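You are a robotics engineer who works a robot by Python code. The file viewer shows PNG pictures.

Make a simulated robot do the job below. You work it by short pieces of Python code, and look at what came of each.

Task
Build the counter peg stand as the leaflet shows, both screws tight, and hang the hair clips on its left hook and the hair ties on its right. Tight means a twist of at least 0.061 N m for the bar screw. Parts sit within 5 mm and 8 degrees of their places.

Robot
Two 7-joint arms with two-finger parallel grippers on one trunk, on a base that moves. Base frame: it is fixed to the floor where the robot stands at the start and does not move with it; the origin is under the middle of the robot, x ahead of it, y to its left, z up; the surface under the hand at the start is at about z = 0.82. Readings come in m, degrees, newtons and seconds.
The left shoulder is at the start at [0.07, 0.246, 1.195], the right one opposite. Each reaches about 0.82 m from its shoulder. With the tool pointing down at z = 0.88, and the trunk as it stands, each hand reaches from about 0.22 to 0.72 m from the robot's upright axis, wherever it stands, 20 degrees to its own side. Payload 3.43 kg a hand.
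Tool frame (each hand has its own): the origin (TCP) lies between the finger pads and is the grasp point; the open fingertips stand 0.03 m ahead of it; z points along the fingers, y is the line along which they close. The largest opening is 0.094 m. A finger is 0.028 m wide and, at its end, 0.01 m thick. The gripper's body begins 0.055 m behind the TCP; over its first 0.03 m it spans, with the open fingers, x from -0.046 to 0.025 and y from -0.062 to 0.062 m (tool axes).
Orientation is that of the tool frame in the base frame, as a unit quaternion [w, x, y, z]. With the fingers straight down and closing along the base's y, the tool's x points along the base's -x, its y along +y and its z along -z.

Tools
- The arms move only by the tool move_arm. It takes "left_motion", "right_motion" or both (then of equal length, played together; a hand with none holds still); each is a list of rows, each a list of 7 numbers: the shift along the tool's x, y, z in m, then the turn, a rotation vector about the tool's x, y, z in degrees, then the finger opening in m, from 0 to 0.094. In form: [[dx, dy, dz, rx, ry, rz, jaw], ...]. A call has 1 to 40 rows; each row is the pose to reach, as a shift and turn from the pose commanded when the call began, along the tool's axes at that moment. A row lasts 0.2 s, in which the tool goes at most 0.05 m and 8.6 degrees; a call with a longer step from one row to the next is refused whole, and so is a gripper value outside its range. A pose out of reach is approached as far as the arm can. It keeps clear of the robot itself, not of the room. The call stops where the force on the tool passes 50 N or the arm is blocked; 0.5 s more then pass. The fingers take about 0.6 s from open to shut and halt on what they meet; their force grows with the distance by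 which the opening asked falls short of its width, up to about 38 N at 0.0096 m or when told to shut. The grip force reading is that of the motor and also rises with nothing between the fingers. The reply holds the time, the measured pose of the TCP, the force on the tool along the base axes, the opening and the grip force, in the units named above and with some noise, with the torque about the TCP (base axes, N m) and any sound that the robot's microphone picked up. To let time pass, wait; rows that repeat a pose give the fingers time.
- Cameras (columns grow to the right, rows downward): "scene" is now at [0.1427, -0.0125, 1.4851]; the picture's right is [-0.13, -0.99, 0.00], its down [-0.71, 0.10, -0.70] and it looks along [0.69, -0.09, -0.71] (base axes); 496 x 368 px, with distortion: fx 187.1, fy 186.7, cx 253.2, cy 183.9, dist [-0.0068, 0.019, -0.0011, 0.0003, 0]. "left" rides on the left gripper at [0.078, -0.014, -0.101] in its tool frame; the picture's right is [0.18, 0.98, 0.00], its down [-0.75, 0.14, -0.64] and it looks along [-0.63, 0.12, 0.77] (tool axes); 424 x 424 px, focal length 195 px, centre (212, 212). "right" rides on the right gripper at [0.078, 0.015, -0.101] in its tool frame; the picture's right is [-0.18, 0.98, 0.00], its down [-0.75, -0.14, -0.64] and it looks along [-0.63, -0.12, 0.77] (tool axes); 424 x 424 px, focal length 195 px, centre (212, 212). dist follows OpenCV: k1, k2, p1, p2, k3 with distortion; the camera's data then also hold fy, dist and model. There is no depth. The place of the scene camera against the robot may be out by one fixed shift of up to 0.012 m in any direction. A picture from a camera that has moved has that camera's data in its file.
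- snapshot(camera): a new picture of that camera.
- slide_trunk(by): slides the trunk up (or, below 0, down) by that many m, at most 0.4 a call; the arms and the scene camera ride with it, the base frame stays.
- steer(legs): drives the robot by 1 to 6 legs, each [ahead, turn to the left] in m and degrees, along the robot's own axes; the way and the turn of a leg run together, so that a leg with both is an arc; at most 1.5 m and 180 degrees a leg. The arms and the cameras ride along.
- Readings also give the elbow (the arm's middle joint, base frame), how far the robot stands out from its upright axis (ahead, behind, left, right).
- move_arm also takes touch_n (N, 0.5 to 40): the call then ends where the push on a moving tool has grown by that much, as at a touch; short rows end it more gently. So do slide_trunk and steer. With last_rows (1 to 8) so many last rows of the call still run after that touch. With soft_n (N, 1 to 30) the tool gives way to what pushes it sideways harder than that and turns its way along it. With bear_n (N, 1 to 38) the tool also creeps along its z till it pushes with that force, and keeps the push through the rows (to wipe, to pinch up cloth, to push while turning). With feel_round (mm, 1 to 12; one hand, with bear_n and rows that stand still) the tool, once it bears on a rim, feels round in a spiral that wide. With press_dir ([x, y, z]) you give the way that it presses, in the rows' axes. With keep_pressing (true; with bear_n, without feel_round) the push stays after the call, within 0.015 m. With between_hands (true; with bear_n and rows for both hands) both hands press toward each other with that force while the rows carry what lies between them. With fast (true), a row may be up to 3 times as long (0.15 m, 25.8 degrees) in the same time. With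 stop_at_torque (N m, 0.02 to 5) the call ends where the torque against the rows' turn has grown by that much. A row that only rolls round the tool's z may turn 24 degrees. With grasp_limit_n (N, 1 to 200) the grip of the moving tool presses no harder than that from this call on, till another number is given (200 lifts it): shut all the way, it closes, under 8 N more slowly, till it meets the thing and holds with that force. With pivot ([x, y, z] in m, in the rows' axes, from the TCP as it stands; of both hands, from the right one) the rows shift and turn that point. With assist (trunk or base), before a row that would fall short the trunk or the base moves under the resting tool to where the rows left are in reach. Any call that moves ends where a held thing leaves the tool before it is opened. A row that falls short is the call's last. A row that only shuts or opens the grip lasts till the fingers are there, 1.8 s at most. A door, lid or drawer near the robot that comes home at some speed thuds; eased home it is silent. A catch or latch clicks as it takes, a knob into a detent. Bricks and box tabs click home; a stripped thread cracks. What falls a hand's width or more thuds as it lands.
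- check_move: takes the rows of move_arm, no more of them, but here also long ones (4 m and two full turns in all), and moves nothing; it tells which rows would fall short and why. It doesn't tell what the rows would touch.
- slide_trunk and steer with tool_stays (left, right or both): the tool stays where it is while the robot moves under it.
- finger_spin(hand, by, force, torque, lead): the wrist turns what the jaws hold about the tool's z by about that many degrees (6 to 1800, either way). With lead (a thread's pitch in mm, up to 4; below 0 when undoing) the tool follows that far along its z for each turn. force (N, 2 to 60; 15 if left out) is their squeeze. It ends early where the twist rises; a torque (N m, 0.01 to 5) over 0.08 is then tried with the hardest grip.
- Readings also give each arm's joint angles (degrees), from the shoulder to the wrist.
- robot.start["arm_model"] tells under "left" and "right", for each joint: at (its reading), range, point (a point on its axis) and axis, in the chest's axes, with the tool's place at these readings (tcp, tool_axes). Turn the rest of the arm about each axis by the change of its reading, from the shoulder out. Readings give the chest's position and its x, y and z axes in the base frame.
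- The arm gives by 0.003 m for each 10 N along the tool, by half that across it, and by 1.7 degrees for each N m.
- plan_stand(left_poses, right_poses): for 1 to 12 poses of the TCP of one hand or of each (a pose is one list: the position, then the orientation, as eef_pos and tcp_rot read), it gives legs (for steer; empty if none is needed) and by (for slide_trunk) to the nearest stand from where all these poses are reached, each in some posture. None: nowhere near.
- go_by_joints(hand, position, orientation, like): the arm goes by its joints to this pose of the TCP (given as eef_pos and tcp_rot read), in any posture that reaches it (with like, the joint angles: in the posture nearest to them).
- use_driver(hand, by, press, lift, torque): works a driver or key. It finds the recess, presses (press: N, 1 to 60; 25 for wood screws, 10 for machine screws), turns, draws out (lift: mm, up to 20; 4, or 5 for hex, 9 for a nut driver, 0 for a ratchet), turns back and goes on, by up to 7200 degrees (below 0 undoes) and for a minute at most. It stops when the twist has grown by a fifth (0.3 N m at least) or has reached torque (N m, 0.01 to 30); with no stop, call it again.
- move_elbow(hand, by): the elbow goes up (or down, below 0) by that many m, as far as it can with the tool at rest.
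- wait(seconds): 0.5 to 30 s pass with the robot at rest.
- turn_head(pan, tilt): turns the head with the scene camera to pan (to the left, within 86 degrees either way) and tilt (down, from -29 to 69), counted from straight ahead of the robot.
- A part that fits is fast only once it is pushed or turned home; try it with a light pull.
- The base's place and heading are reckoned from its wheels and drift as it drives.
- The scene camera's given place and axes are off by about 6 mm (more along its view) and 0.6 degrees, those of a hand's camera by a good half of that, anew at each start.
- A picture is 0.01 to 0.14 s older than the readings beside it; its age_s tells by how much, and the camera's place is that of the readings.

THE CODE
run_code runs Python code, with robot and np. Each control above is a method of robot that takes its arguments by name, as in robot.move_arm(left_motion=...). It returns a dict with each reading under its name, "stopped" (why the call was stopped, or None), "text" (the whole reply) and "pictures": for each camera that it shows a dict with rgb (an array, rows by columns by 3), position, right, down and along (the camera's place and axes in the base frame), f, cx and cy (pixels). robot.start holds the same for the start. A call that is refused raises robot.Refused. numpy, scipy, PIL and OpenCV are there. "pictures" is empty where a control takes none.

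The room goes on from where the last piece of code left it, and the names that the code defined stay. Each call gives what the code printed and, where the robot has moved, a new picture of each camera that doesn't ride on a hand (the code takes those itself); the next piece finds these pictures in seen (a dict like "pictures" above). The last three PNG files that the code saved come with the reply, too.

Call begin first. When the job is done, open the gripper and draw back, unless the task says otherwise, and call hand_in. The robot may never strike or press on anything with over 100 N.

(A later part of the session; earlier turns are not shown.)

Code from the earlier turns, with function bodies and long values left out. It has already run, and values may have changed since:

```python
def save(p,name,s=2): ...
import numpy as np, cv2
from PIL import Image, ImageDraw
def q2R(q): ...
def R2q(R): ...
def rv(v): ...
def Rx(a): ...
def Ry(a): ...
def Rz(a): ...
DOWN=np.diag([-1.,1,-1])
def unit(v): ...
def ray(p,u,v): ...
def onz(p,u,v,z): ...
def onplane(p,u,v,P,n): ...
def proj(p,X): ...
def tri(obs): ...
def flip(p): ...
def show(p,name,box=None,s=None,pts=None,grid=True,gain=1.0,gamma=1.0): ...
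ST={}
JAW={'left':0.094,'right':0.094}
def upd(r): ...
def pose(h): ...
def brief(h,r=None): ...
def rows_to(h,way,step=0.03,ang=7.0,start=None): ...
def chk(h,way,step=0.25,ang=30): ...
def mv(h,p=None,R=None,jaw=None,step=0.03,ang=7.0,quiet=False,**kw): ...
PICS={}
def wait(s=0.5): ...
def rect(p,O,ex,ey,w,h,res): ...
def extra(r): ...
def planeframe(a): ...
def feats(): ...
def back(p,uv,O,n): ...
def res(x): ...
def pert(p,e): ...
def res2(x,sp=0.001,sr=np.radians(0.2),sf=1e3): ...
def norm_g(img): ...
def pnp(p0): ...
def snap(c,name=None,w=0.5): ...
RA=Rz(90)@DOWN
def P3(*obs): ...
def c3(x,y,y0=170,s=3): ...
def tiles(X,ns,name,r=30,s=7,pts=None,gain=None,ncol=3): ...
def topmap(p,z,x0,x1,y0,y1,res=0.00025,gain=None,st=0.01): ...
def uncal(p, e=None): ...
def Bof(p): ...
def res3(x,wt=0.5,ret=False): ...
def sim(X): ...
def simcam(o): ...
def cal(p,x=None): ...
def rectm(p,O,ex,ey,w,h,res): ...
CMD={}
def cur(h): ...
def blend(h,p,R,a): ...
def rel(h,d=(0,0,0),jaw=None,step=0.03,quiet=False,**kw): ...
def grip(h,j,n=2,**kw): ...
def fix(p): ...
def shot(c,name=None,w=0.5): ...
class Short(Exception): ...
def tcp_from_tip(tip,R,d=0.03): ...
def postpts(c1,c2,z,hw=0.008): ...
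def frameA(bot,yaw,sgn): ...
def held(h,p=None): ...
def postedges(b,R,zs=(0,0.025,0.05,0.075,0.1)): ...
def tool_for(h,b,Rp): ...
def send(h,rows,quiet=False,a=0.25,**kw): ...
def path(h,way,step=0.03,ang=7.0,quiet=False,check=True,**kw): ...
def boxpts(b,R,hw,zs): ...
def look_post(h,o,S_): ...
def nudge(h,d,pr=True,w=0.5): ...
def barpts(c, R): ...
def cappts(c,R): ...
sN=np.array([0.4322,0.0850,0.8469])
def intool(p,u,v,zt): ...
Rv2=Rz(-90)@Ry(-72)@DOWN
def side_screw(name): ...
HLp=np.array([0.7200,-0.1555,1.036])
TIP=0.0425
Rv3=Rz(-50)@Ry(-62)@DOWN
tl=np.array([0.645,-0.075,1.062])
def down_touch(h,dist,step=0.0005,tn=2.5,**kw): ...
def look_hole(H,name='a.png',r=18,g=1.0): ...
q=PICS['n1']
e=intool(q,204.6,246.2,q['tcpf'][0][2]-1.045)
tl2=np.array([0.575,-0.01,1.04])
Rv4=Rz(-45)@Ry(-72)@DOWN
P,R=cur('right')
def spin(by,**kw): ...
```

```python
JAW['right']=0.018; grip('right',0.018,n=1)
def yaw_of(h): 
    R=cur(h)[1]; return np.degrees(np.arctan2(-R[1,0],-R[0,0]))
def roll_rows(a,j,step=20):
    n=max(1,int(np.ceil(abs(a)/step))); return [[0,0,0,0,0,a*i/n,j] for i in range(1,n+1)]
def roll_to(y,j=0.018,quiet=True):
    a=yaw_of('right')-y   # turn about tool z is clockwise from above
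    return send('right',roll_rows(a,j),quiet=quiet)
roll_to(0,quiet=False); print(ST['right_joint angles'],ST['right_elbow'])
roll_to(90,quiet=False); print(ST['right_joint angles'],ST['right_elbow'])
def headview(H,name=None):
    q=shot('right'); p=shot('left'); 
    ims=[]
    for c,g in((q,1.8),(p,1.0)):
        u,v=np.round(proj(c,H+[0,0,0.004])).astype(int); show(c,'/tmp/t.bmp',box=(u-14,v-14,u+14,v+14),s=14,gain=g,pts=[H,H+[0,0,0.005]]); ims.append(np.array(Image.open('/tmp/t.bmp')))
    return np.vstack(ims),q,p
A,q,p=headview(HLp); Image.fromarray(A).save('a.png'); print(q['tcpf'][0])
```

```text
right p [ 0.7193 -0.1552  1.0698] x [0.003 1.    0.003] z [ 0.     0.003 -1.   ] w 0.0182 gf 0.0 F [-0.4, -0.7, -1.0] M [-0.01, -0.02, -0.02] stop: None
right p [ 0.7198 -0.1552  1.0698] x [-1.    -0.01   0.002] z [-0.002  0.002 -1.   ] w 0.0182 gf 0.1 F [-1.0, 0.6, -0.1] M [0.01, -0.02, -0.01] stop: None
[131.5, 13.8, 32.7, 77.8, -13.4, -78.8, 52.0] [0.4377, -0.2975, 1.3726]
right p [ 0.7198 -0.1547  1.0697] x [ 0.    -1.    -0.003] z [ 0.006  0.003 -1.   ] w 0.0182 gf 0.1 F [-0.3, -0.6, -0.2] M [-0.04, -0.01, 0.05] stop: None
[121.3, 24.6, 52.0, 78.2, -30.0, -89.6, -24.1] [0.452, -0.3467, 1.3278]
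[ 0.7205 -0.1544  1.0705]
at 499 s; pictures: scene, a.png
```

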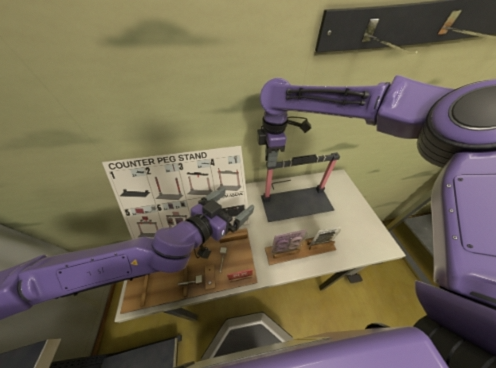

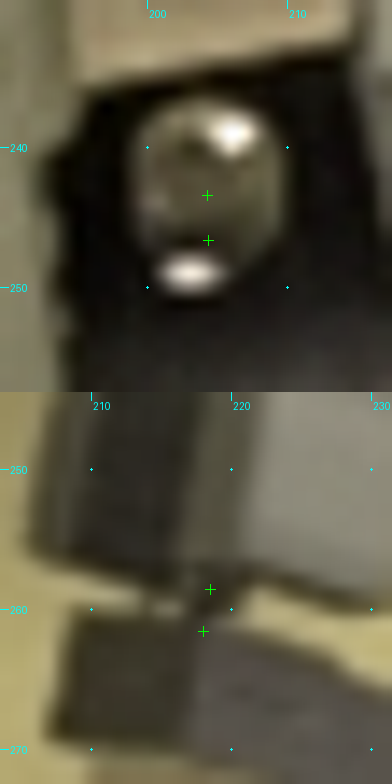

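```python
def stroke(y0=100,ang=110,lim=20,push=0.0008,tq=0.06,lead=0.0008,back=True):
    if abs(yaw_of('right')-y0)>2: roll_to(y0)
    send('right',[[0,0,0,0,0,0,0.0]],quiet=True,a=0,grasp_limit_n=lim)
    if push: send('right',[[0,0,push,0,0,0,0.0]],quiet=True,a=0)
    w=ST['right_width']; F0=ST['right_contact_force']; ya=yaw_of('right')
    r=send('right',roll_rows(ang,0.0,step=14),quiet=True,a=0.1,stop_at_torque=tq)
    turned=ya-yaw_of('right')
    print('stroke w',w,ST['right_width'],'F0',F0,'F',ST['right_contact_force'],'M',ST['right_moment'],'turned',round(turned),'p',pose('right')[0],r['stopped'] or '')
    if back:
        send('right',[[0,0,0,0,0,0,0.018]],quiet=True,a=0)
        send('right',[[0,0,-push+lead*turned/360,0,0,0,0.018]],quiet=True,a=0)
        roll_to(y0)
    return r
def peek(H,name='a.png'):
    send('right',[[0,0,-0.010,0,0,0,0.018]],quiet=True,a=0)
    A,q,p=headview(H)
    send('right',[[0,0,0.005,0,0,0,0.018],[0,0,0.010,0,0,0,0.018]],quiet=True,a=0)
    return A,q,p
roll_to(100)
PK=[peek(HLp)]
for i in range(4):
    r=stroke()
    if r['stopped']: break
PK.append(peek(HLp))
Image.fromarray(np.hstack([k[0] for k in PK])).save('a.png')
```

```text
stroke w 0.0073 0.0073 F0 [-0.4, -0.2, -0.3] F [0.0, -0.4, 0.3] M [-0.02, -0.03, 0.02] turned 110 p [ 0.7201 -0.1542  1.07  ] 
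stroke w 0.0072 0.0072 F0 [0.6, -0.5, 0.1] F [0.5, -0.7, 1.3] M [-0.04, -0.02, 0.03] turned 110 p [ 0.7203 -0.1546  1.0708] 
stroke w 0.0072 0.0066 F0 [-1.3, -0.7, 0.2] F [-0.3, 0.6, 2.7] M [-0.01, 0.04, 0.01] turned 110 p [ 0.7202 -0.1544  1.0699] 
stroke w 0.0071 0.0071 F0 [-0.9, -0.1, 0.4] F [1.3, -0.2, 0.5] M [0.02, -0.02, 0.03] turned 110 p [ 0.7197 -0.1551  1.0695]
at 530 s; pictures: scene, a.png
```

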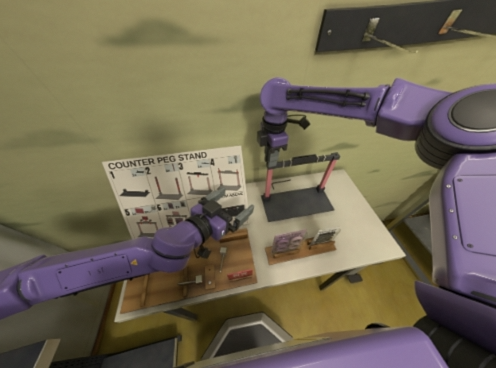

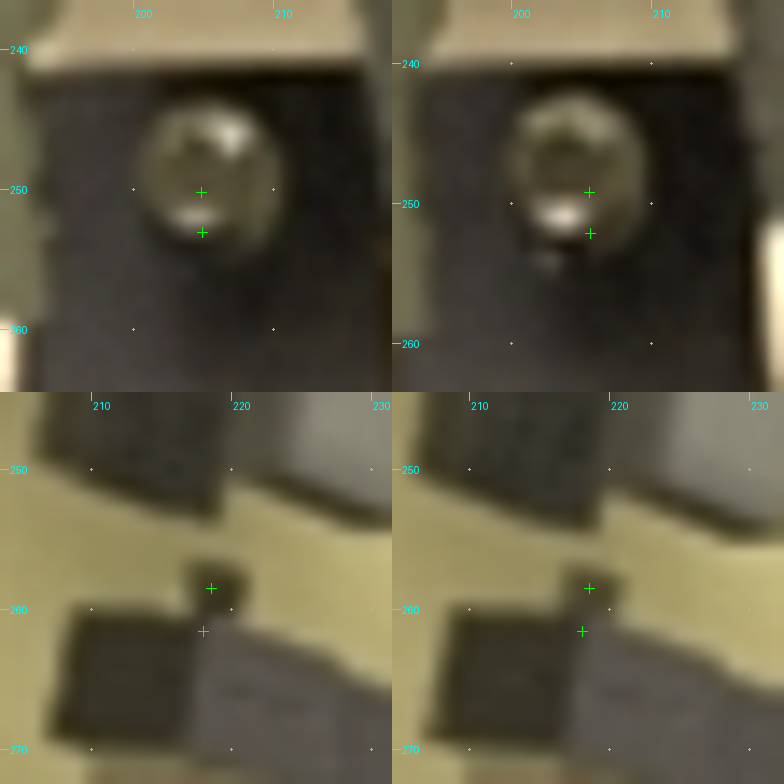

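```python
mv('left',tl+[0,0,0.004],Rv3)
PK=[peek(HLp)]
for i in range(5):
    r=stroke(push=0.0006)
    if r['stopped']: break
PK.append(peek(HLp))
Image.fromarray(np.hstack([k[0] for k in PK])).save('a.png')
```

```text
left p [ 0.6445 -0.0756  1.0644] x [-0.303  0.359 -0.883] z [ 0.569 -0.675 -0.469] w 0.0939 gf 0.0 F [0.1, 0.3, 0.3] M [0.01, -0.04, -0.02] stop: None
stroke w 0.0072 0.0072 F0 [0.0, 0.1, -0.3] F [-0.8, -0.7, 0.0] M [-0.01, -0.04, 0.01] turned 110 p [ 0.7209 -0.1547  1.0694] 
stroke w 0.0076 0.0076 F0 [0.0, 0.0, 0.3] F [0.1, -0.2, -0.1] M [0.01, -0.07, 0.02] turned 110 p [ 0.7202 -0.1541  1.0689] 
stroke w 0.0072 0.0072 F0 [-0.2, 0.2, -0.2] F [0.1, 0.3, 0.2] M [0.02, -0.01, 0.01] turned 110 p [ 0.7196 -0.1549  1.0695] 
stroke w 0.0061 0.0061 F0 [0.0, -0.6, 0.1] F [0.0, 0.3, 0.6] M [0.01, -0.04, 0.0] turned 110 p [ 0.7192 -0.1553  1.0693] 
stroke w 0.0063 0.0063 F0 [-0.6, -0.5, 0.8] F [0.0, -0.2, 1.6] M [-0.06, -0.01, 0.02] turned 110 p [ 0.72   -0.1547  1.0684]
at 569 s; pictures: scene, a.png
```

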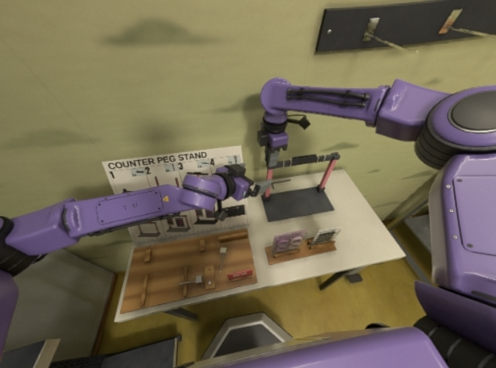

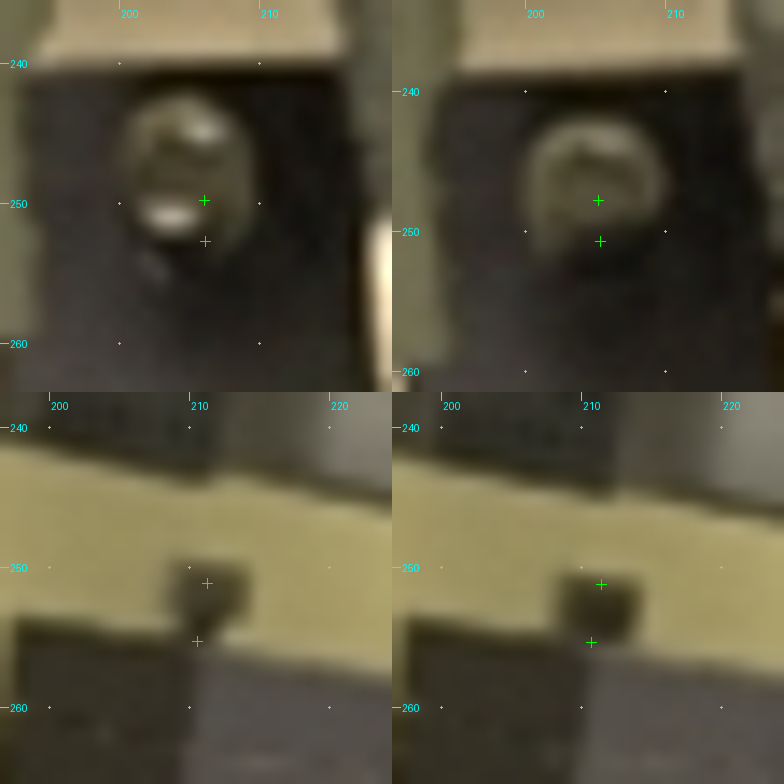

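```python
for i in range(7):
    r=stroke(push=0.0005,tq=0.05)
    if r['stopped']: break
    if cur('right')[0][2]<1.0672: send('right',[[0,0,-0.0003,0,0,0,0.018]],quiet=True,a=0)
PK.append(peek(HLp))
Image.fromarray(np.hstack([k[0] for k in PK])).save('a.png')
```

```text
stroke w 0.0064 0.0064 F0 [-0.4, -1.2, 0.6] F [-0.9, 0.0, 1.3] M [0.04, -0.01, 0.01] turned 110 p [ 0.7192 -0.1544  1.0693] 
stroke w 0.0066 0.0066 F0 [0.0, 0.3, 0.4] F [0.0, -0.4, 1.0] M [-0.02, -0.05, 0.02] turned 110 p [ 0.7192 -0.1553  1.069 ] 
stroke w 0.0064 0.0064 F0 [0.8, 1.0, 1.9] F [1.3, -1.0, 3.9] M [0.03, -0.01, 0.04] turned 110 p [ 0.7197 -0.1556  1.0676] 
right p [ 0.7195 -0.1548  1.0685] x [-0.64  -0.768 -0.005] z [ 0.006  0.001 -1.   ] w 0.0067 gf 19.7 F [0.0, -0.5, 0.1] M [-0.04, -0.02, -0.01] stop: stopped in row 5 (right hand): the torque grew by the amount asked; the commanded pose is now the measured one
  >> stopped in row 5 (right hand): the torque grew by the amount asked; the commanded pose is now the measured one
stroke w 0.0067 0.0067 F0 [-0.6, -0.1, 1.1] F [0.0, -0.5, 0.1] M [-0.04, -0.02, -0.01] turned 50 p [ 0.7195 -0.1548  1.0685] stopped in row 5 (right hand): the torque grew by the amount asked; the commanded pose is now the measured one
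at 596 s; pictures: scene, a.png
```

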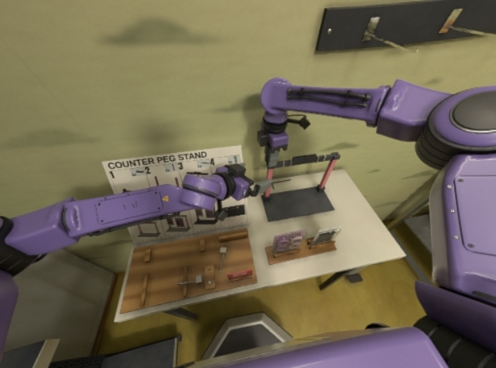

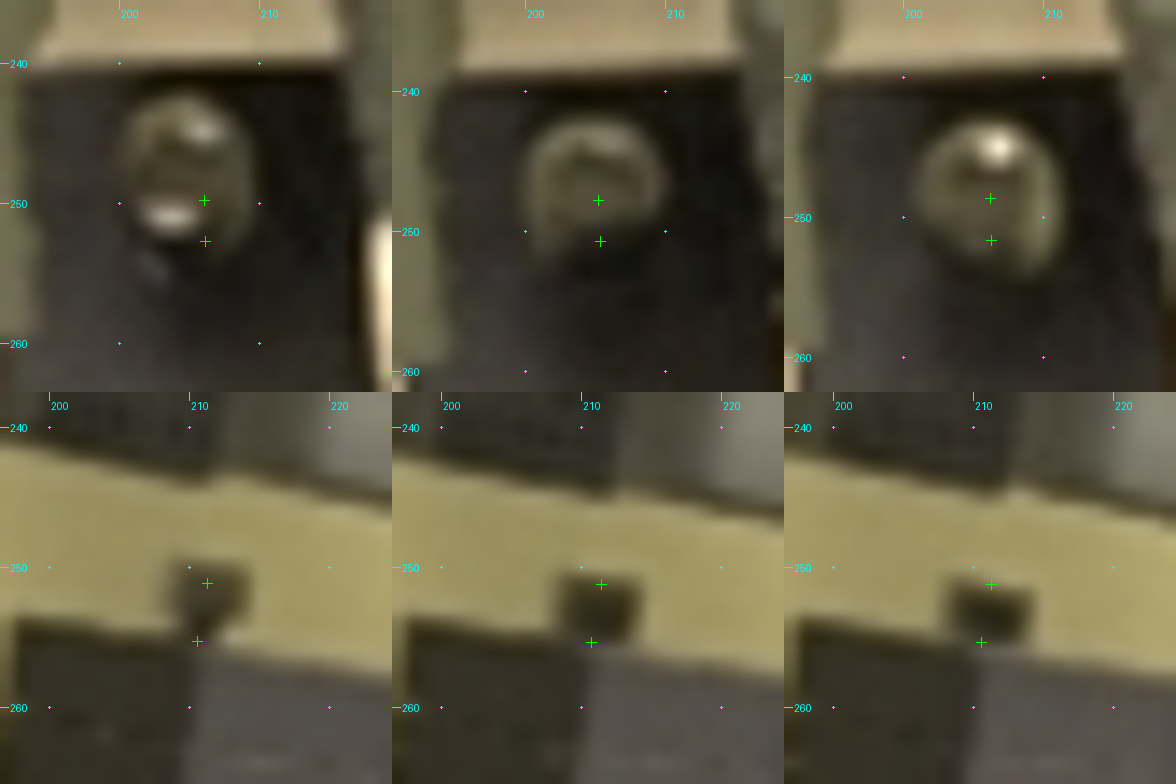

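```python
grip('right',0.014,n=1)
down_touch('right',0.005,step=0.00025,tn=2.5)
q=shot('right'); print(q['tcpf'][0],ST['right_contact_force'])
nudge('right',(0,0,0.0007))
send('right',[[0,0,0,0,0,0,0.014]],grasp_limit_n=200,quiet=True,a=0)
print(yaw_of('right'))
r=spin(90,lead=0.8,torque=0.1); print(r['text'])
```

```text
right p [ 0.7201 -0.1537  1.0687] x [ 0.178 -0.984 -0.003] z [-0.     0.003 -1.   ] w 0.0146 gf 0.0 F [0.4, 0.2, -0.1] M [-0.02, -0.04, 0.01] stop: None
right p [ 0.7196 -0.1546  1.066 ] x [ 0.178 -0.984 -0.002] z [-0.002  0.001 -1.   ] w 0.0146 gf 0.1 F [0.1, 0.9, -0.7] M [-0.02, -0.01, 0.01] stop: stopped in row 18 (right hand): the force on the tool changed by as much as was asked; the commanded pose now lies on the row's line, as far along as the tool got
  >> stopped in row 18 (right hand): the force on the tool changed by as much as was asked; the commanded pose now lies on the row's line, as far along as the tool got
[ 0.7197 -0.1545  1.0658] [0.4, -0.7, 0.0]
[ 0.7197 -0.1549  1.0673] [-0.3, -0.2, -0.6] [0.02, -0.03, 0.0] 0.0146 
100.22734290811974
spin 90 t 7.1 fingers rolled: 90.0 | strokes: 2 [136.6, 3.6, 19.2, 78.5, 2.0, -72.1, 30.2]
right p [ 0.7198 -0.1551  1.0668] x [-0.983 -0.183 -0.004] z [ 0.004  0.    -1.   ] w 0.0145 gf 0.1 F [-0.3, 0.4, 0.2] M [-0.01, 0.0, 0.01] stop: None
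time: 609.1
left_eef_pos: [0.6448, -0.0757, 1.0642]
left_tcp_rot: [0.468, 0.361, 0.778, -0.216]
left_contact_force: [0.3, -0.4, 1.4]
left_mean force: [0.2, -0.13, -0.03]
left_moment: [-0.01, 0.0, 0.01]
left_width: 0.0939
left_gripper_force: 0.1
left_joint angles: [81.4, 33.1, 90.5, 115.6, -131.6, -48.5, 67.3]
left_elbow: [0.4646, 0.3788, 1.1649]
right_eef_pos: [0.7198, -0.1551, 1.0668]
right_tcp_rot: [0.002, -0.092, 0.996, 0.0]
right_contact_force: [-0.3, 0.4, 0.2]
right_mean force: [0.1, -0.06, 0.31]
right_moment: [-0.01, 0.0, 0.01]
right_width: 0.0145
right_gripper_force: 0.1
right_joint angles: [136.6, 3.6, 19.2, 78.5, 2.0, -72.1, 30.2]
right_elbow: [0.4299, -0.2509, 1.3932]
trunk travel left (down, up): [-0.78, 0.06]
robot x, y, heading: [0.1377, 0.0032, -0.0]
stands out: [0.64, 0.272, 0.439, 0.318]
chest position: [0.138, -0.0003, 1.1997]
chest axes: [[1.0, -0.0002, -0.0002], [0.0002, 1.0, 0.0003], [0.0002, -0.0003, 1.0]]
head pan, tilt: [-9.9, 50.1]
fingers rolled: 90.0
strokes: 2
at 609 s; pictures: scene
```

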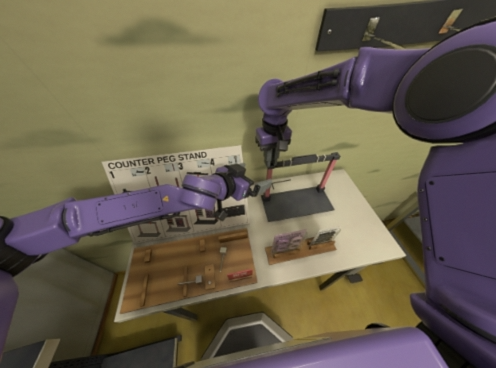

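```python
def mz(n=8):
    v=[];f=[]
    for i in range(n):
        wait(0.5); v.append(ST['right_moment']); f.append(ST['right_contact_force'])
    return np.mean(v,0),np.mean(f,0)
JAW['right']=0.016
roll_to(100,j=0.016)
b0=mz(10); print('open',b0)
grip('right',0.0,n=1)
b1=mz(10); print('shut',b1)
for a in (2,3,5,10,10):
    send('right',roll_rows(a,0.0,step=2),quiet=True,a=0)
    m=mz(8); print(a,round(yaw_of('right'),1),m,ST['right_width'])
    if m[0][2]-b0[0][2]>0.085: break
```

```text
open (array([0.006, 0.   , 0.004]), array([-0.05,  0.05,  0.05]))
right p [ 0.7188 -0.1541  1.0662] x [ 0.168 -0.986 -0.001] z [ 0.004  0.002 -1.   ] w 0.0072 gf 38.1 F [0.1, -0.3, 0.2] M [-0.01, 0.04, -0.01] stop: None
shut (array([0.002, 0.011, 0.003]), array([-0.33, -0.07,  0.43]))
2 97.9 (array([-0.0062,  0.0063,  0.0075]), array([ 0.15  , -0.1125,  0.1625])) 0.0071
3 94.9 (array([-0.0013, -0.0338,  0.0175]), array([ 0.55  , -0.2375,  0.875 ])) 0.0071
5 89.9 (array([-0.0087,  0.0037,  0.015 ]), array([ 0.0375, -0.175 ,  0.425 ])) 0.0071
10 79.9 (array([ 0.0238, -0.0075,  0.02  ]), array([-0.0625, -0.075 ,  0.2375])) 0.0071
10 69.9 (array([ 0.0025, -0.0088,  0.0175]), array([ 0.1875, -0.3   ,  0.475 ])) 0.0071
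at 647 s; pictures: scene
```

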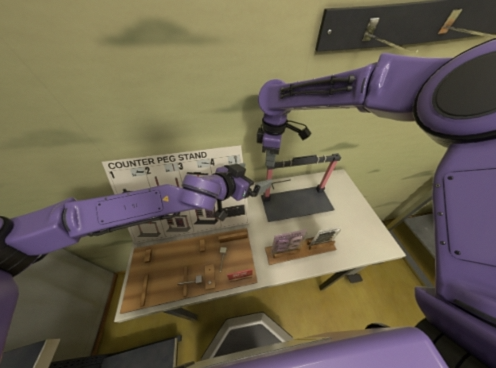

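```python
def stroke2(y0=100,ang=90,lim=20,tq=0.08,step=6):
    if ST['right_gripper_force']>5: send('right',[[0,0,0,0,0,0,0.016]],quiet=True,a=0)
    roll_to(y0,j=0.016)
    send('right',[[0,0,0,0,0,0,0.0]],quiet=True,a=0,grasp_limit_n=lim)
    ya=yaw_of('right')
    r=send('right',roll_rows(ang,0.0,step=step),quiet=True,a=0.1,stop_at_torque=tq)
    m=mz(5); print('turned',round(ya-yaw_of('right')),'Mz',m[0][2].round(3),'F',m[1],'w',ST['right_width'],'z',pose('right')[0][2],'STOP' if r['stopped'] else '')
    return r,m
for i in range(5):
    r,m=stroke2()
    if r['stopped'] or m[0][2]>0.05: break
```

```text
right p [ 0.7185 -0.1538  1.0663] x [-0.113 -0.994 -0.002] z [ 0.004  0.001 -1.   ] w 0.0067 gf 29.4 F [-0.2, 0.8, -0.1] M [0.0, 0.04, 0.02] stop: stopped in row 4 (right hand): the torque grew by the amount asked; the commanded pose is now the measured one
  >> stopped in row 4 (right hand): the torque grew by the amount asked; the commanded pose is now the measured one
turned 16 Mz -0.006 F [0.08 0.06 0.46] w 0.0067 z 1.0663 STOP
at 654 s; pictures: scene
```

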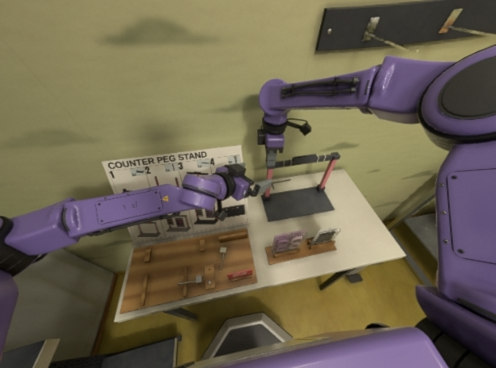

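```python
for a in (2,2,3,3,5,5,10,10):
    send('right',roll_rows(a,0.0,step=2),quiet=True,a=0)
    m=mz(8); print(a,round(yaw_of('right'),1),m,ST['right_width'],ST['right_gripper_force'])
    if m[0][2]>0.085: break
```

```text
2 81.5 (array([0.    , 0.0037, 0.01  ]), array([0.2875, 0.0875, 0.35  ])) 0.0067 29.9
2 79.5 (array([-0.0075, -0.01  ,  0.0238]), array([-0.2   ,  0.1625,  0.15  ])) 0.0067 29.5
3 76.5 (array([ 0.0025, -0.0075,  0.0238]), array([ 0.2875, -0.0125,  0.3   ])) 0.0067 29.9
3 73.5 (array([ 0.01  , -0.0225,  0.0063]), array([0.1   , 0.3125, 0.0875])) 0.0067 29.0
5 68.5 (array([ 0.0125, -0.0113,  0.0213]), array([ 0.425 , -0.0625,  0.575 ])) 0.0068 30.6
5 63.5 (array([0.0062, 0.0038, 0.0138]), array([-0.1125,  0.4   ,  0.6   ])) 0.0069 30.7
10 53.5 (array([-0.0125, -0.0025,  0.0338]), array([ 0.075 , -0.1125,  0.425 ])) 0.0073 31.0
10 43.5 (array([-0.0238, -0.015 ,  0.0288]), array([ 0.2625, -0.1125,  0.525 ])) 0.0069 31.1
at 694 s; pictures: scene
```

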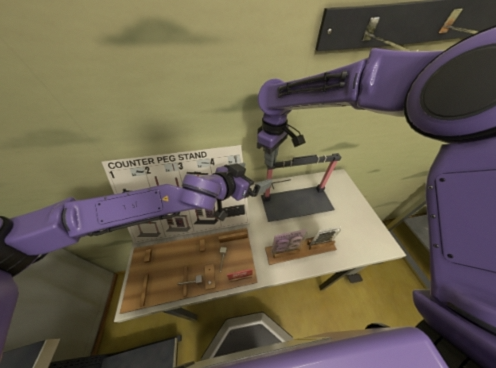

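```python
for tq in (0.06,0.08,0.10):
    ya=yaw_of('right')
    r=send('right',roll_rows(12,0.0,step=2),quiet=True,a=0,stop_at_torque=tq)
    print('tq',tq,'turned',round(ya-yaw_of('right'),1),ST['right_moment'],ST['right_width'],ST['right_gripper_force'],r['stopped'])
    r=wait(1); print(extra(r))
```

```text
right p [ 0.7193 -0.1538  1.0659] x [-0.735 -0.678 -0.008] z [ 0.007  0.005 -1.   ] w 0.0072 gf 31.4 F [0.5, -0.1, -0.9] M [0.04, 0.0, 0.0] stop: stopped in row 3 (right hand): the torque grew by the amount asked; the commanded pose is now the measured one
  >> stopped in row 3 (right hand): the torque grew by the amount asked; the commanded pose is now the measured one
tq 0.06 turned 0.8 [0.04, 0.0, 0.0] 0.0072 31.4 stopped in row 3 (right hand): the torque grew by the amount asked; the commanded pose is now the measured one

right p [ 0.7202 -0.1539  1.0666] x [-0.773 -0.634 -0.008] z [ 0.008  0.003 -1.   ] w 0.0072 gf 30.6 F [-0.6, -0.3, 0.9] M [0.03, 0.04, -0.04] stop: stopped in row 4 (right hand): the torque grew by the amount asked; the commanded pose is now the measured one
  >> stopped in row 4 (right hand): the torque grew by the amount asked; the commanded pose is now the measured one
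tq 0.08 turned 3.3 [0.03, 0.04, -0.04] 0.0072 30.6 stopped in row 4 (right hand): the torque grew by the amount asked; the commanded pose is now the measured one

tq 0.1 turned 12.0 [0.0, 0.01, 0.06] 0.0072 31.0 None
at 701 s; pictures: scene
```

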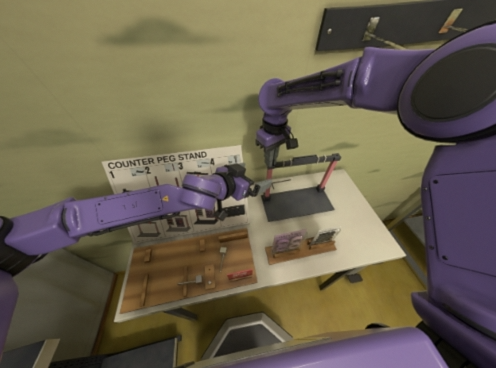

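```python
send('right',[[0,0,0,0,0,0,0.016]],quiet=True,a=0)
roll_to(90,j=0.016)
send('right',[[0,0,0,0,0,0,0.0]],quiet=True,a=0,grasp_limit_n=200)
for tq in (0.08,0.10,0.10):
    ya=yaw_of('right')
    r=send('right',roll_rows(24,0.0,step=4),quiet=True,a=0,stop_at_torque=tq)
    print('tq',tq,'turned',round(ya-yaw_of('right'),1),ST['right_moment'],ST['right_contact_force'],ST['right_width'],ST['right_gripper_force'],bool(r['stopped']))
send('right',[[0,0,0,0,0,0,0.018]],quiet=True,a=0)
roll_to(100)
send('right',[[0,0,-0.012,0,0,0,0.018]],quiet=True,a=0)
A,q,p=headview(HLp); Image.fromarray(A).save('a.png')
```

```text
tq 0.08 turned 24.0 [0.02, -0.03, 0.04] [0.8, -1.2, 0.7] 0.0069 37.6 False
tq 0.1 turned 24.0 [0.0, 0.02, 0.08] [-0.3, -0.6, -0.3] 0.007 37.4 False
tq 0.1 turned 24.0 [-0.03, 0.01, 0.1] [-0.3, 0.7, 0.7] 0.0072 38.1 False
at 715 s; pictures: scene, a.png
```

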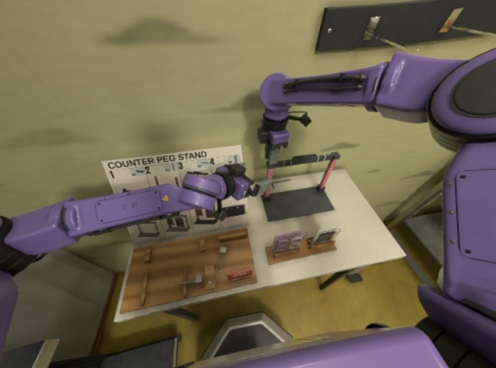

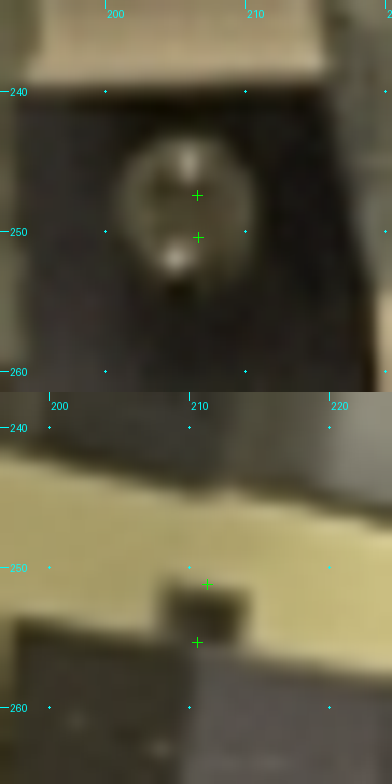

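```python
send('right',[[0,0,0.006,0,0,0,0.016],[0,0,0.0118,0,0,0,0.016]],quiet=True,a=0)
q=shot('right'); print(q['tcpf'][0])
send('right',[[0,0,0,0,0,0,0.0]],quiet=True,a=0)
print('base',mz(8))
def series(n=10):
    v=[ST['right_moment'][2]]
    for i in range(n):
        r=wait(0.5); v.append(ST['right_moment'][2])
        if extra(r): print(extra(r))
    return v
for a in (3,3,4):
    send('right',roll_rows(a,0.0,step=2),quiet=True,a=0)
    v=series(); print(a,v,round(np.mean(v),3),ST['right_width'],ST['right_contact_force'])
    if np.mean(v)>0.085: break
```

```text
[ 0.7197 -0.1544  1.0672]
base (array([-0.0062, -0.01  , -0.0012]), array([ 0.2875, -0.    ,  0.4875]))
3 [0.06, 0.03, 0.01, 0.0, 0.02, 0.03, 0.05, 0.02, 0.01, 0.02, 0.0] 0.023 0.0064 [0.2, 0.2, -0.1]
3 [0.06, 0.01, 0.06, 0.01, 0.04, 0.04, 0.01, 0.02, 0.05, 0.04, 0.02] 0.033 0.0064 [0.4, 0.8, 0.7]
4 [0.03, 0.06, 0.04, 0.03, 0.03, 0.02, 0.02, 0.04, 0.02, 0.03, 0.02] 0.031 0.0064 [-0.4, 0.9, 1.5]
at 739 s; pictures: scene
```

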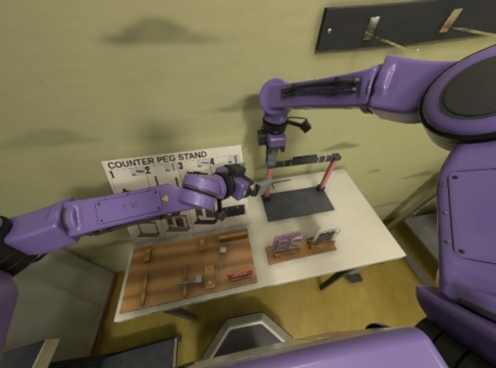

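```python
def headpic(H):
    send('right',[[0,0,0,0,0,0,0.018]],quiet=True,a=0)
    roll_to(100)
    ims=[];
    for i in range(4):
        q=shot('right',w=0.5); ims.append(q['rgb'].astype(float))
    a=np.mean(ims,0)[230:256,192:218]; a=a/np.percentile(a,99.5)*255
    return np.array(Image.fromarray(np.clip(a,0,255).astype(np.uint8)).resize((312,312),Image.BICUBIC))
def probe(tq,ang=15,step=3):
    send('right',[[0,0,0,0,0,0,0.016]],quiet=True,a=0)
    send('right',[[0,0,0,0,0,0,0.0]],quiet=True,a=0); wait(0.5)
    ya=yaw_of('right'); w0=ST['right_width']
    r=upd(robot.move_arm(right_motion=roll_rows(ang,0.0,step=step),stop_at_torque=tq))
    if r['stopped']: CMD['right']=pose('right')
    else: CMD['right']=blend('right',CMD['right'][0],CMD['right'][1]@Rz(ang),0.1)
    print('tq',tq,'turned',round(ya-yaw_of('right'),1),'Mz',ST['right_moment'][2],'Fz',ST['right_contact_force'][2],'w',w0,ST['right_width'],'|',extra(r)[:60])
    return bool(r['stopped'])
HP=[headpic(HLp)]
for tq in (0.05,0.06,0.07): probe(tq)
HP.append(headpic(HLp))
for tq in (0.08,0.09): probe(tq)
HP.append(headpic(HLp))
Image.fromarray(np.hstack(HP)).save('a.png')
```

```text
tq 0.05 turned 3.7 Mz -0.05 Fz 0.1 w 0.0066 0.0066 | stopped in row 3 (right hand): the torque grew by the amount
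tq 0.06 turned 2.2 Mz -0.03 Fz 0.3 w 0.0066 0.0066 | stopped in row 3 (right hand): the torque grew by the amount
tq 0.07 turned 4.0 Mz -0.05 Fz 0.9 w 0.0069 0.0069 | stopped in row 3 (right hand): the torque grew by the amount
tq 0.08 turned 6.8 Mz -0.02 Fz 1.1 w 0.0067 0.0067 | stopped in row 4 (right hand): the torque grew by the amount
tq 0.09 turned 4.9 Mz -0.04 Fz 0.9 w 0.0066 0.0066 | stopped in row 4 (right hand): the torque grew by the amount
at 763 s; pictures: scene, a.png
```

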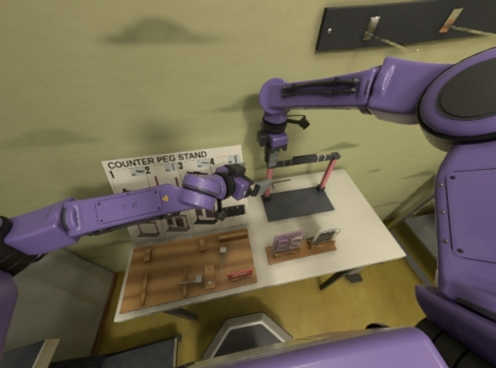

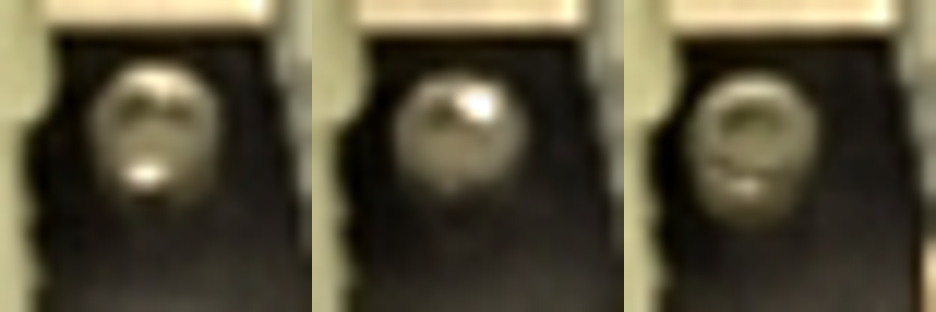

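```python
send('right',[[0,0,0,0,0,0,0.0]],quiet=True,a=0)
send('right',roll_rows(12,0.0,step=4),a=0)
send('right',[[0,0,0,0,0,0,0.018]],quiet=True,a=0)
rel('right',(0,0,0.03),step=0.01)
A,q,p=headview(HLp); Image.fromarray(A).save('a.png')
path('left',[((0.60,-0.01,1.07),Rv3),((0.58,0.15,1.08),Rz(-40)@Ry(-40)@DOWN),((0.54,0.38,1.10),Rz(-30)@DOWN)])
path('right',[((0.66,-0.15,1.12),RA),((0.54,0.0,1.08),RA),((0.46,0.10,0.93),RA)])
p=shot('right','z7'); show(p,'b.png',box=(120,200,300,380),s=6,gain=1.5,pts=[sN])
```

```text
right p [ 0.7211 -0.1536  1.0668] x [-0.023 -1.    -0.007] z [ 0.004  0.007 -1.   ] w 0.0067 gf 37.9 F [0.4, -1.1, -0.1] M [-0.01, 0.01, 0.07] stop: None
right p [ 0.7193 -0.153   1.0947] x [-0.025 -1.    -0.009] z [ 0.003  0.008 -1.   ] w 0.0174 gf 0.1 F [0.2, 0.7, 0.5] M [0.0, 0.01, 0.04] stop: None
left p [0.539  0.3796 1.0988] x [-0.866  0.5   -0.006] z [ 0.005 -0.003 -1.   ] w 0.0939 gf 0.1 F [0.0, -1.1, 0.0] M [0.01, -0.02, 0.0] stop: None
right p [0.4577 0.0988 0.9303] x [ 0.004 -1.     0.   ] z [ 0. -0. -1.] w 0.0174 gf 0.1 F [0.5, -0.9, 0.2] M [0.02, 0.03, 0.0] stop: None
at 777 s; pictures: scene, a.png, b.png
```

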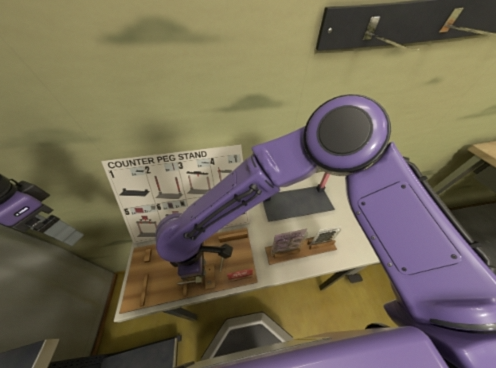

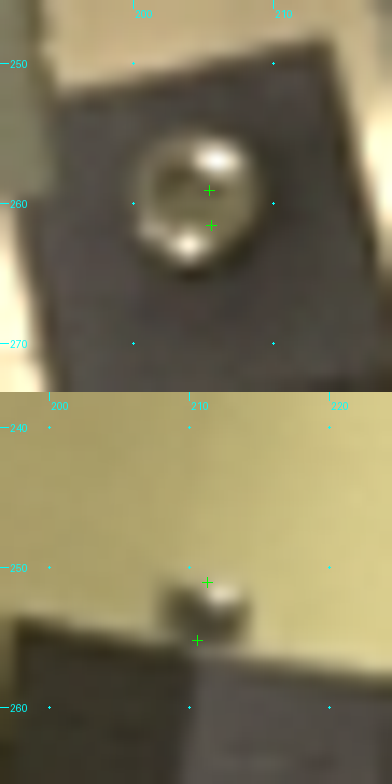

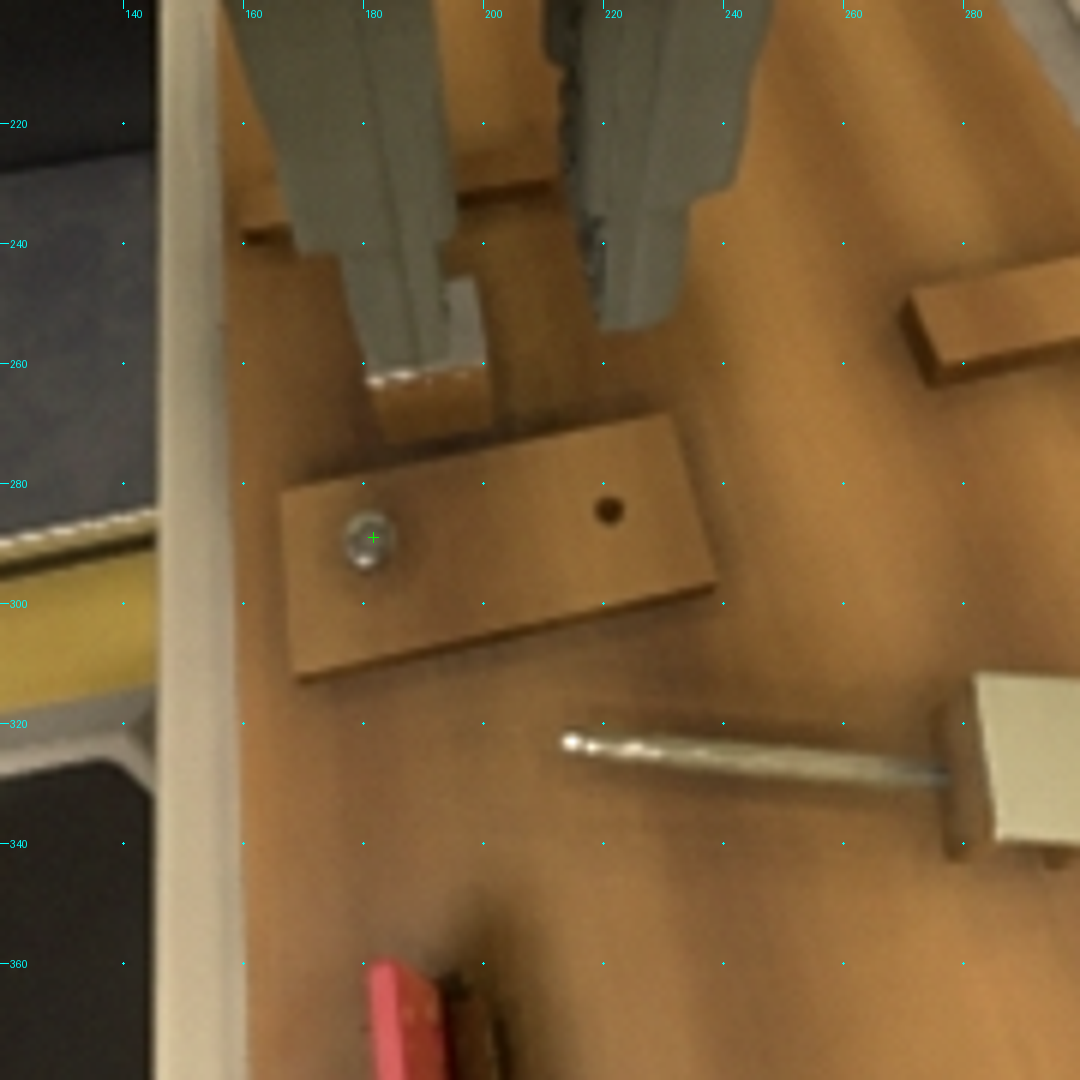

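```python
print('hook base',onz(p,184,273.5,0.828),onz(p,201,270.5,0.828),'top',P3(('z7',181,263),('z2',171,252.5),('a1',143.5,330)))
sN=onz(p,181,289.3,0.8472); print(sN)
mv('right',(sN[0],sN[1],0.905),RA,step=0.015)
mv('right',(sN[0],sN[1],0.882),RA,step=0.003,touch_n=3)
p=shot('right','z8'); print(p['tcpf'][0])
show(p,'a.png',box=(170,210,250,280),s=12,gain=1.6,pts=[sN])
```

```text
hook base [0.4342 0.1081 0.828 ] [0.4532 0.1084 0.828 ] top (array([0.4396, 0.1069, 0.8509]), [6.34, 6.38, 12.59])
[0.4315 0.0848 0.8472]
right p [0.4307 0.0829 0.905 ] x [ 0.004 -1.    -0.001] z [ 0.001  0.001 -1.   ] w 0.0174 gf 0.0 F [-0.8, 0.1, -0.3] M [-0.01, -0.01, -0.04] stop: None
right p [0.4302 0.084  0.8821] x [ 0.004 -1.     0.   ] z [ 0. -0. -1.] w 0.0174 gf 0.0 F [-0.8, 0.2, 0.3] M [0.01, 0.02, 0.01] stop: None
[0.4304 0.0836 0.8822]
at 781 s; pictures: scene, a.png
```

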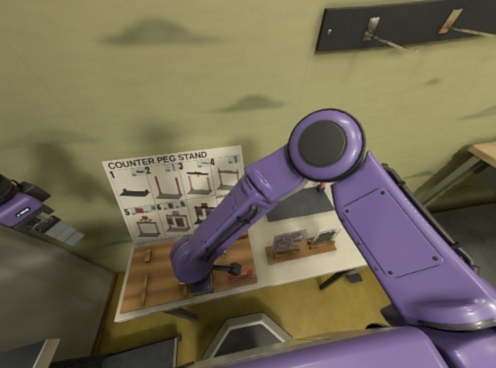

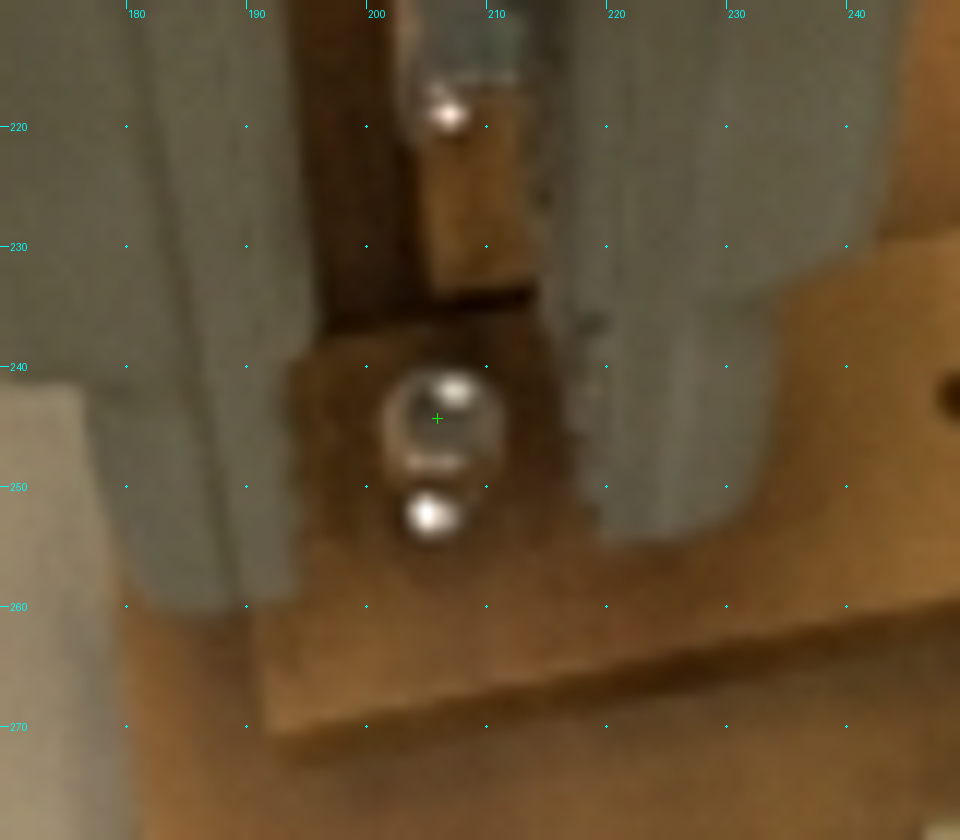

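```python
e=intool(p,206.3,244.5,0.8822-0.8472); print(e)
P,R=cur('right'); d=R@[e[0],e[1],0]
nudge('right',d+[0,0,-0.006]); nudge('right',[0,0,-0.0055])
p0=shot('right','z4'); print(p0['tcpf'][0])
grip('right',0.0,n=1)
rel('right',(0,0,0.025),step=0.003)
p1=shot('right','z5'); brief('right')
P,R=p1['tcpf']
tiles(P+R[:,2]*0.025,[p0,p1,'z6'],'a.png',r=17,s=12,gain=2.2)
mv('right',(0.48,0.06,0.97),RA,step=0.01)
mv('right',(0.58,-0.05,1.09),RA,step=0.012)
print(ST['trunk travel left (down, up)'],ST['right_elbow'])
```

```text
[-0.001  -0.0014  0.035 ]
[0.4314 0.0845 0.876 ] [0.1, -0.4, 0.5] [-0.01, 0.03, 0.01] 0.0174 
[0.4326 0.0853 0.8719] [-0.6, 0.4, 1.2] [-0.01, -0.02, 0.05] 0.0174 
[0.4323 0.0854 0.8715]
right p [0.4328 0.0855 0.8718] x [ 0.006 -1.    -0.001] z [ 0.001  0.001 -1.   ] w 0.0067 gf 37.7 F [0.3, 1.0, -0.3] M [0.0, -0.02, -0.04] stop: None
right p [0.4324 0.0866 0.8962] x [ 0.006 -1.    -0.001] z [ 0.001  0.001 -1.   ] w 0.0067 gf 38.1 F [0.4, 0.8, 0.8] M [-0.03, 0.02, 0.0] stop: None
right p [0.4327 0.0867 0.8963] x [ 0.006 -1.    -0.003] z [-0.     0.003 -1.   ] w 0.0067 gf 37.5 F [-0.3, 0.1, -0.1] M [0.0, -0.01, -0.02] stop: None
right p [0.4799 0.0592 0.9705] x [ 0.006 -1.    -0.003] z [-0.     0.003 -1.   ] w 0.0067 gf 37.5 F [0.4, 1.0, -0.2] M [0.01, -0.03, -0.01] stop: None
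right p [ 0.5801 -0.0503  1.09  ] x [-0.003 -1.    -0.001] z [-0.001  0.001 -1.   ] w 0.0067 gf 38.2 F [0.3, 0.4, -0.4] M [-0.02, -0.02, -0.01] stop: None
[-0.779, 0.061] [0.4247, -0.338, 1.3692]
at 793 s; pictures: scene, a.png
```

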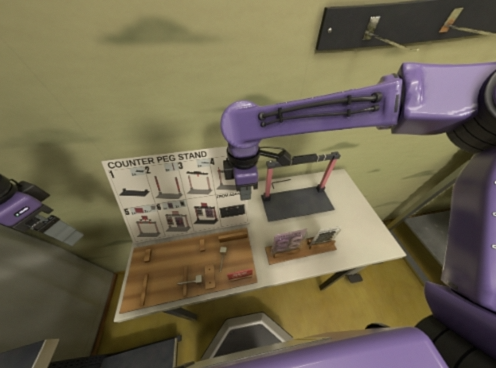

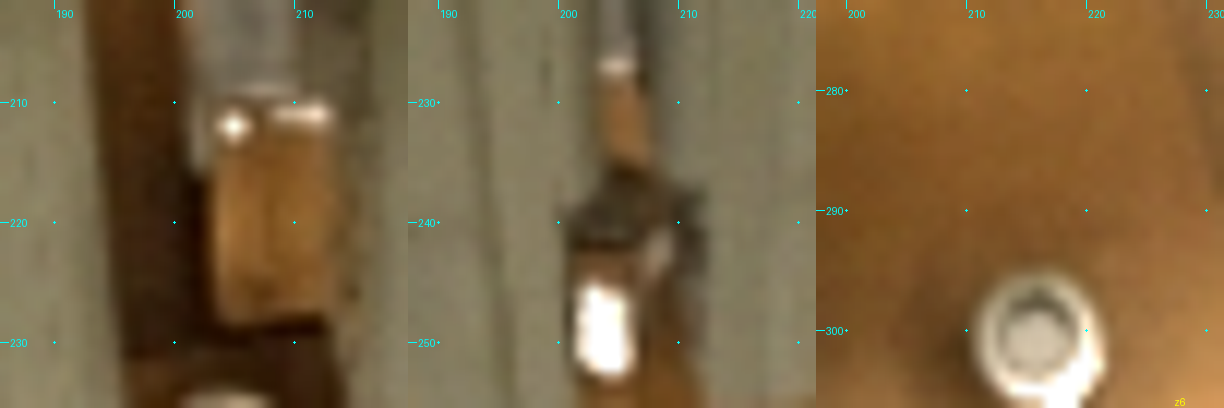

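```python
mv('right',(0.53,0.0,1.06),RA,step=0.012)
path('left',[((0.55,0.22,1.06),Rz(-70)@Ry(-45)@DOWN),((0.53,0.14,1.04),Rv2),((0.525,0.075,1.035),Rv2)])
A=[side_screw('sd90')]
for a in(45,0):
    mv('right',(0.53,0.0,1.06),Rz(a)@DOWN,quiet=True); A.append(side_screw('sd%d'%a))
Image.fromarray(np.hstack(A)).save('a.png')
```

```text
right p [0.5301 0.0002 1.0595] x [-0.003 -1.    -0.001] z [ 0.001  0.001 -1.   ] w 0.0067 gf 37.9 F [-0.5, 0.5, 0.2] M [0.0, 0.04, 0.0] stop: None
left p [0.525  0.0752 1.0335] x [ 0.001  0.309 -0.951] z [ 0.001 -0.951 -0.309] w 0.0939 gf 0.0 F [0.3, 0.2, 0.3] M [0.0, 0.04, -0.02] stop: None
sd90 picture right in tool axes [-0.1067 -0.9943 -0.    ]
sd45 picture right in tool axes [-0.7782 -0.628   0.    ]
sd0 picture right in tool axes [-0.9944  0.1052 -0.    ]
at 806 s; pictures: scene, a.png
```

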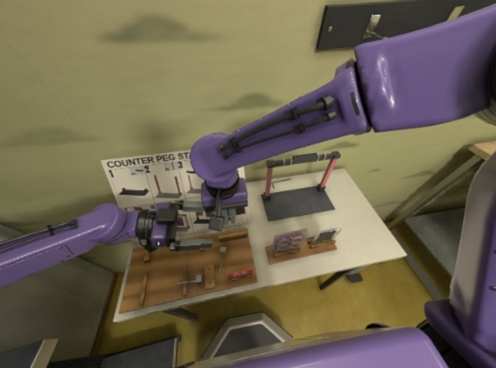

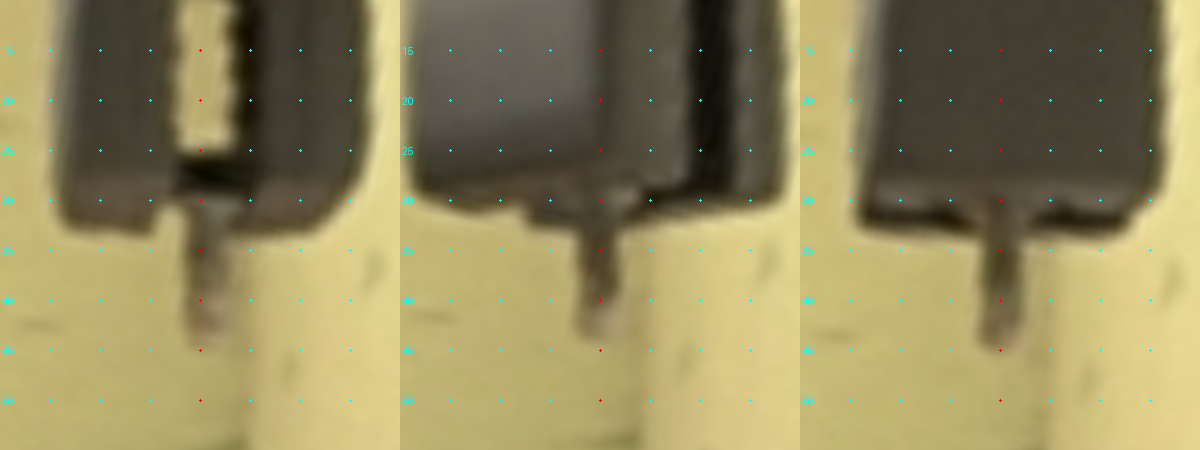

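```python
TIP=0.044
path('left',[((0.53,0.16,1.05),Rv2),((0.56,0.22,1.08),Rz(-60)@Ry(-50)@DOWN)])
mv('right',(0.62,-0.12,1.10),Rz(45)@DOWN,step=0.012)
r=upd(robot.slide_trunk(by=-0.10,tool_stays='both')); print(extra(r),ST['chest position'],ST['right_elbow']); brief('right'); brief('left')
CMD['right']=pose('right'); CMD['left']=pose('left')
mv('right',(0.66,-0.28,1.10),Rz(45)@DOWN,step=0.012)
mv('right',(0.728,-0.34,1.09),Rz(45)@DOWN,step=0.012)
print(ST['right_elbow'],ST['right_joint angles'])
upd(robot.turn_head(pan=-25,tilt=20))
S=snap('scene','s5'); show(S,'a.png',box=(150,80,400,300),s=5,grid=False,pts=[(0.8273,-0.4088,1.3539),(0.6594,-0.4125,1.3618),pose('right')[0]+[0,0,0.19],pose('right')[0]+[0,0,0.24]])
```

```text
left p [0.5612 0.2204 1.0801] x [-0.325  0.556 -0.765] z [ 0.386 -0.661 -0.644] w 0.0939 gf 0.0 F [0.5, 0.3, -0.1] M [0.01, 0.01, 0.0] stop: None
right p [ 0.6192 -0.1212  1.1001] x [-0.708 -0.706  0.005] z [ 0.001 -0.008 -1.   ] w 0.0067 gf 38.1 F [0.7, -0.1, 1.0] M [0.0, 0.0, 0.05] stop: None
 [0.1391, 0.0014, 1.0967] [0.369, -0.3431, 1.3152]
right p [ 0.6189 -0.1208  1.1021] x [-0.711 -0.703  0.003] z [-0.    -0.004 -1.   ] w 0.0067 gf 38.2 F [-1.3, 0.0, -0.2] M [-0.01, 0.01, -0.02] stop: None
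left p [0.5586 0.2192 1.0786] x [-0.322  0.557 -0.766] z [ 0.383 -0.663 -0.643] w 0.0939 gf 0.2 F [0.1, 0.4, -0.3] M [0.02, 0.0, 0.01] stop: None
right p [ 0.6606 -0.2795  1.097 ] x [-0.704 -0.711  0.002] z [-0.002 -0.001 -1.   ] w 0.0067 gf 38.3 F [0.9, -0.8, 0.2] M [0.02, 0.0, 0.01] stop: None
right p [ 0.7287 -0.3388  1.0877] x [-0.704 -0.711  0.002] z [-0.002 -0.001 -1.   ] w 0.0067 gf 38.5 F [-0.4, 0.3, 0.2] M [0.02, 0.05, 0.0] stop: None
[0.4004, -0.3953, 1.2534] [135.3, 34.9, 40.9, 64.4, -14.5, -110.6, 4.2]
at 821 s; pictures: scene, a.png
```

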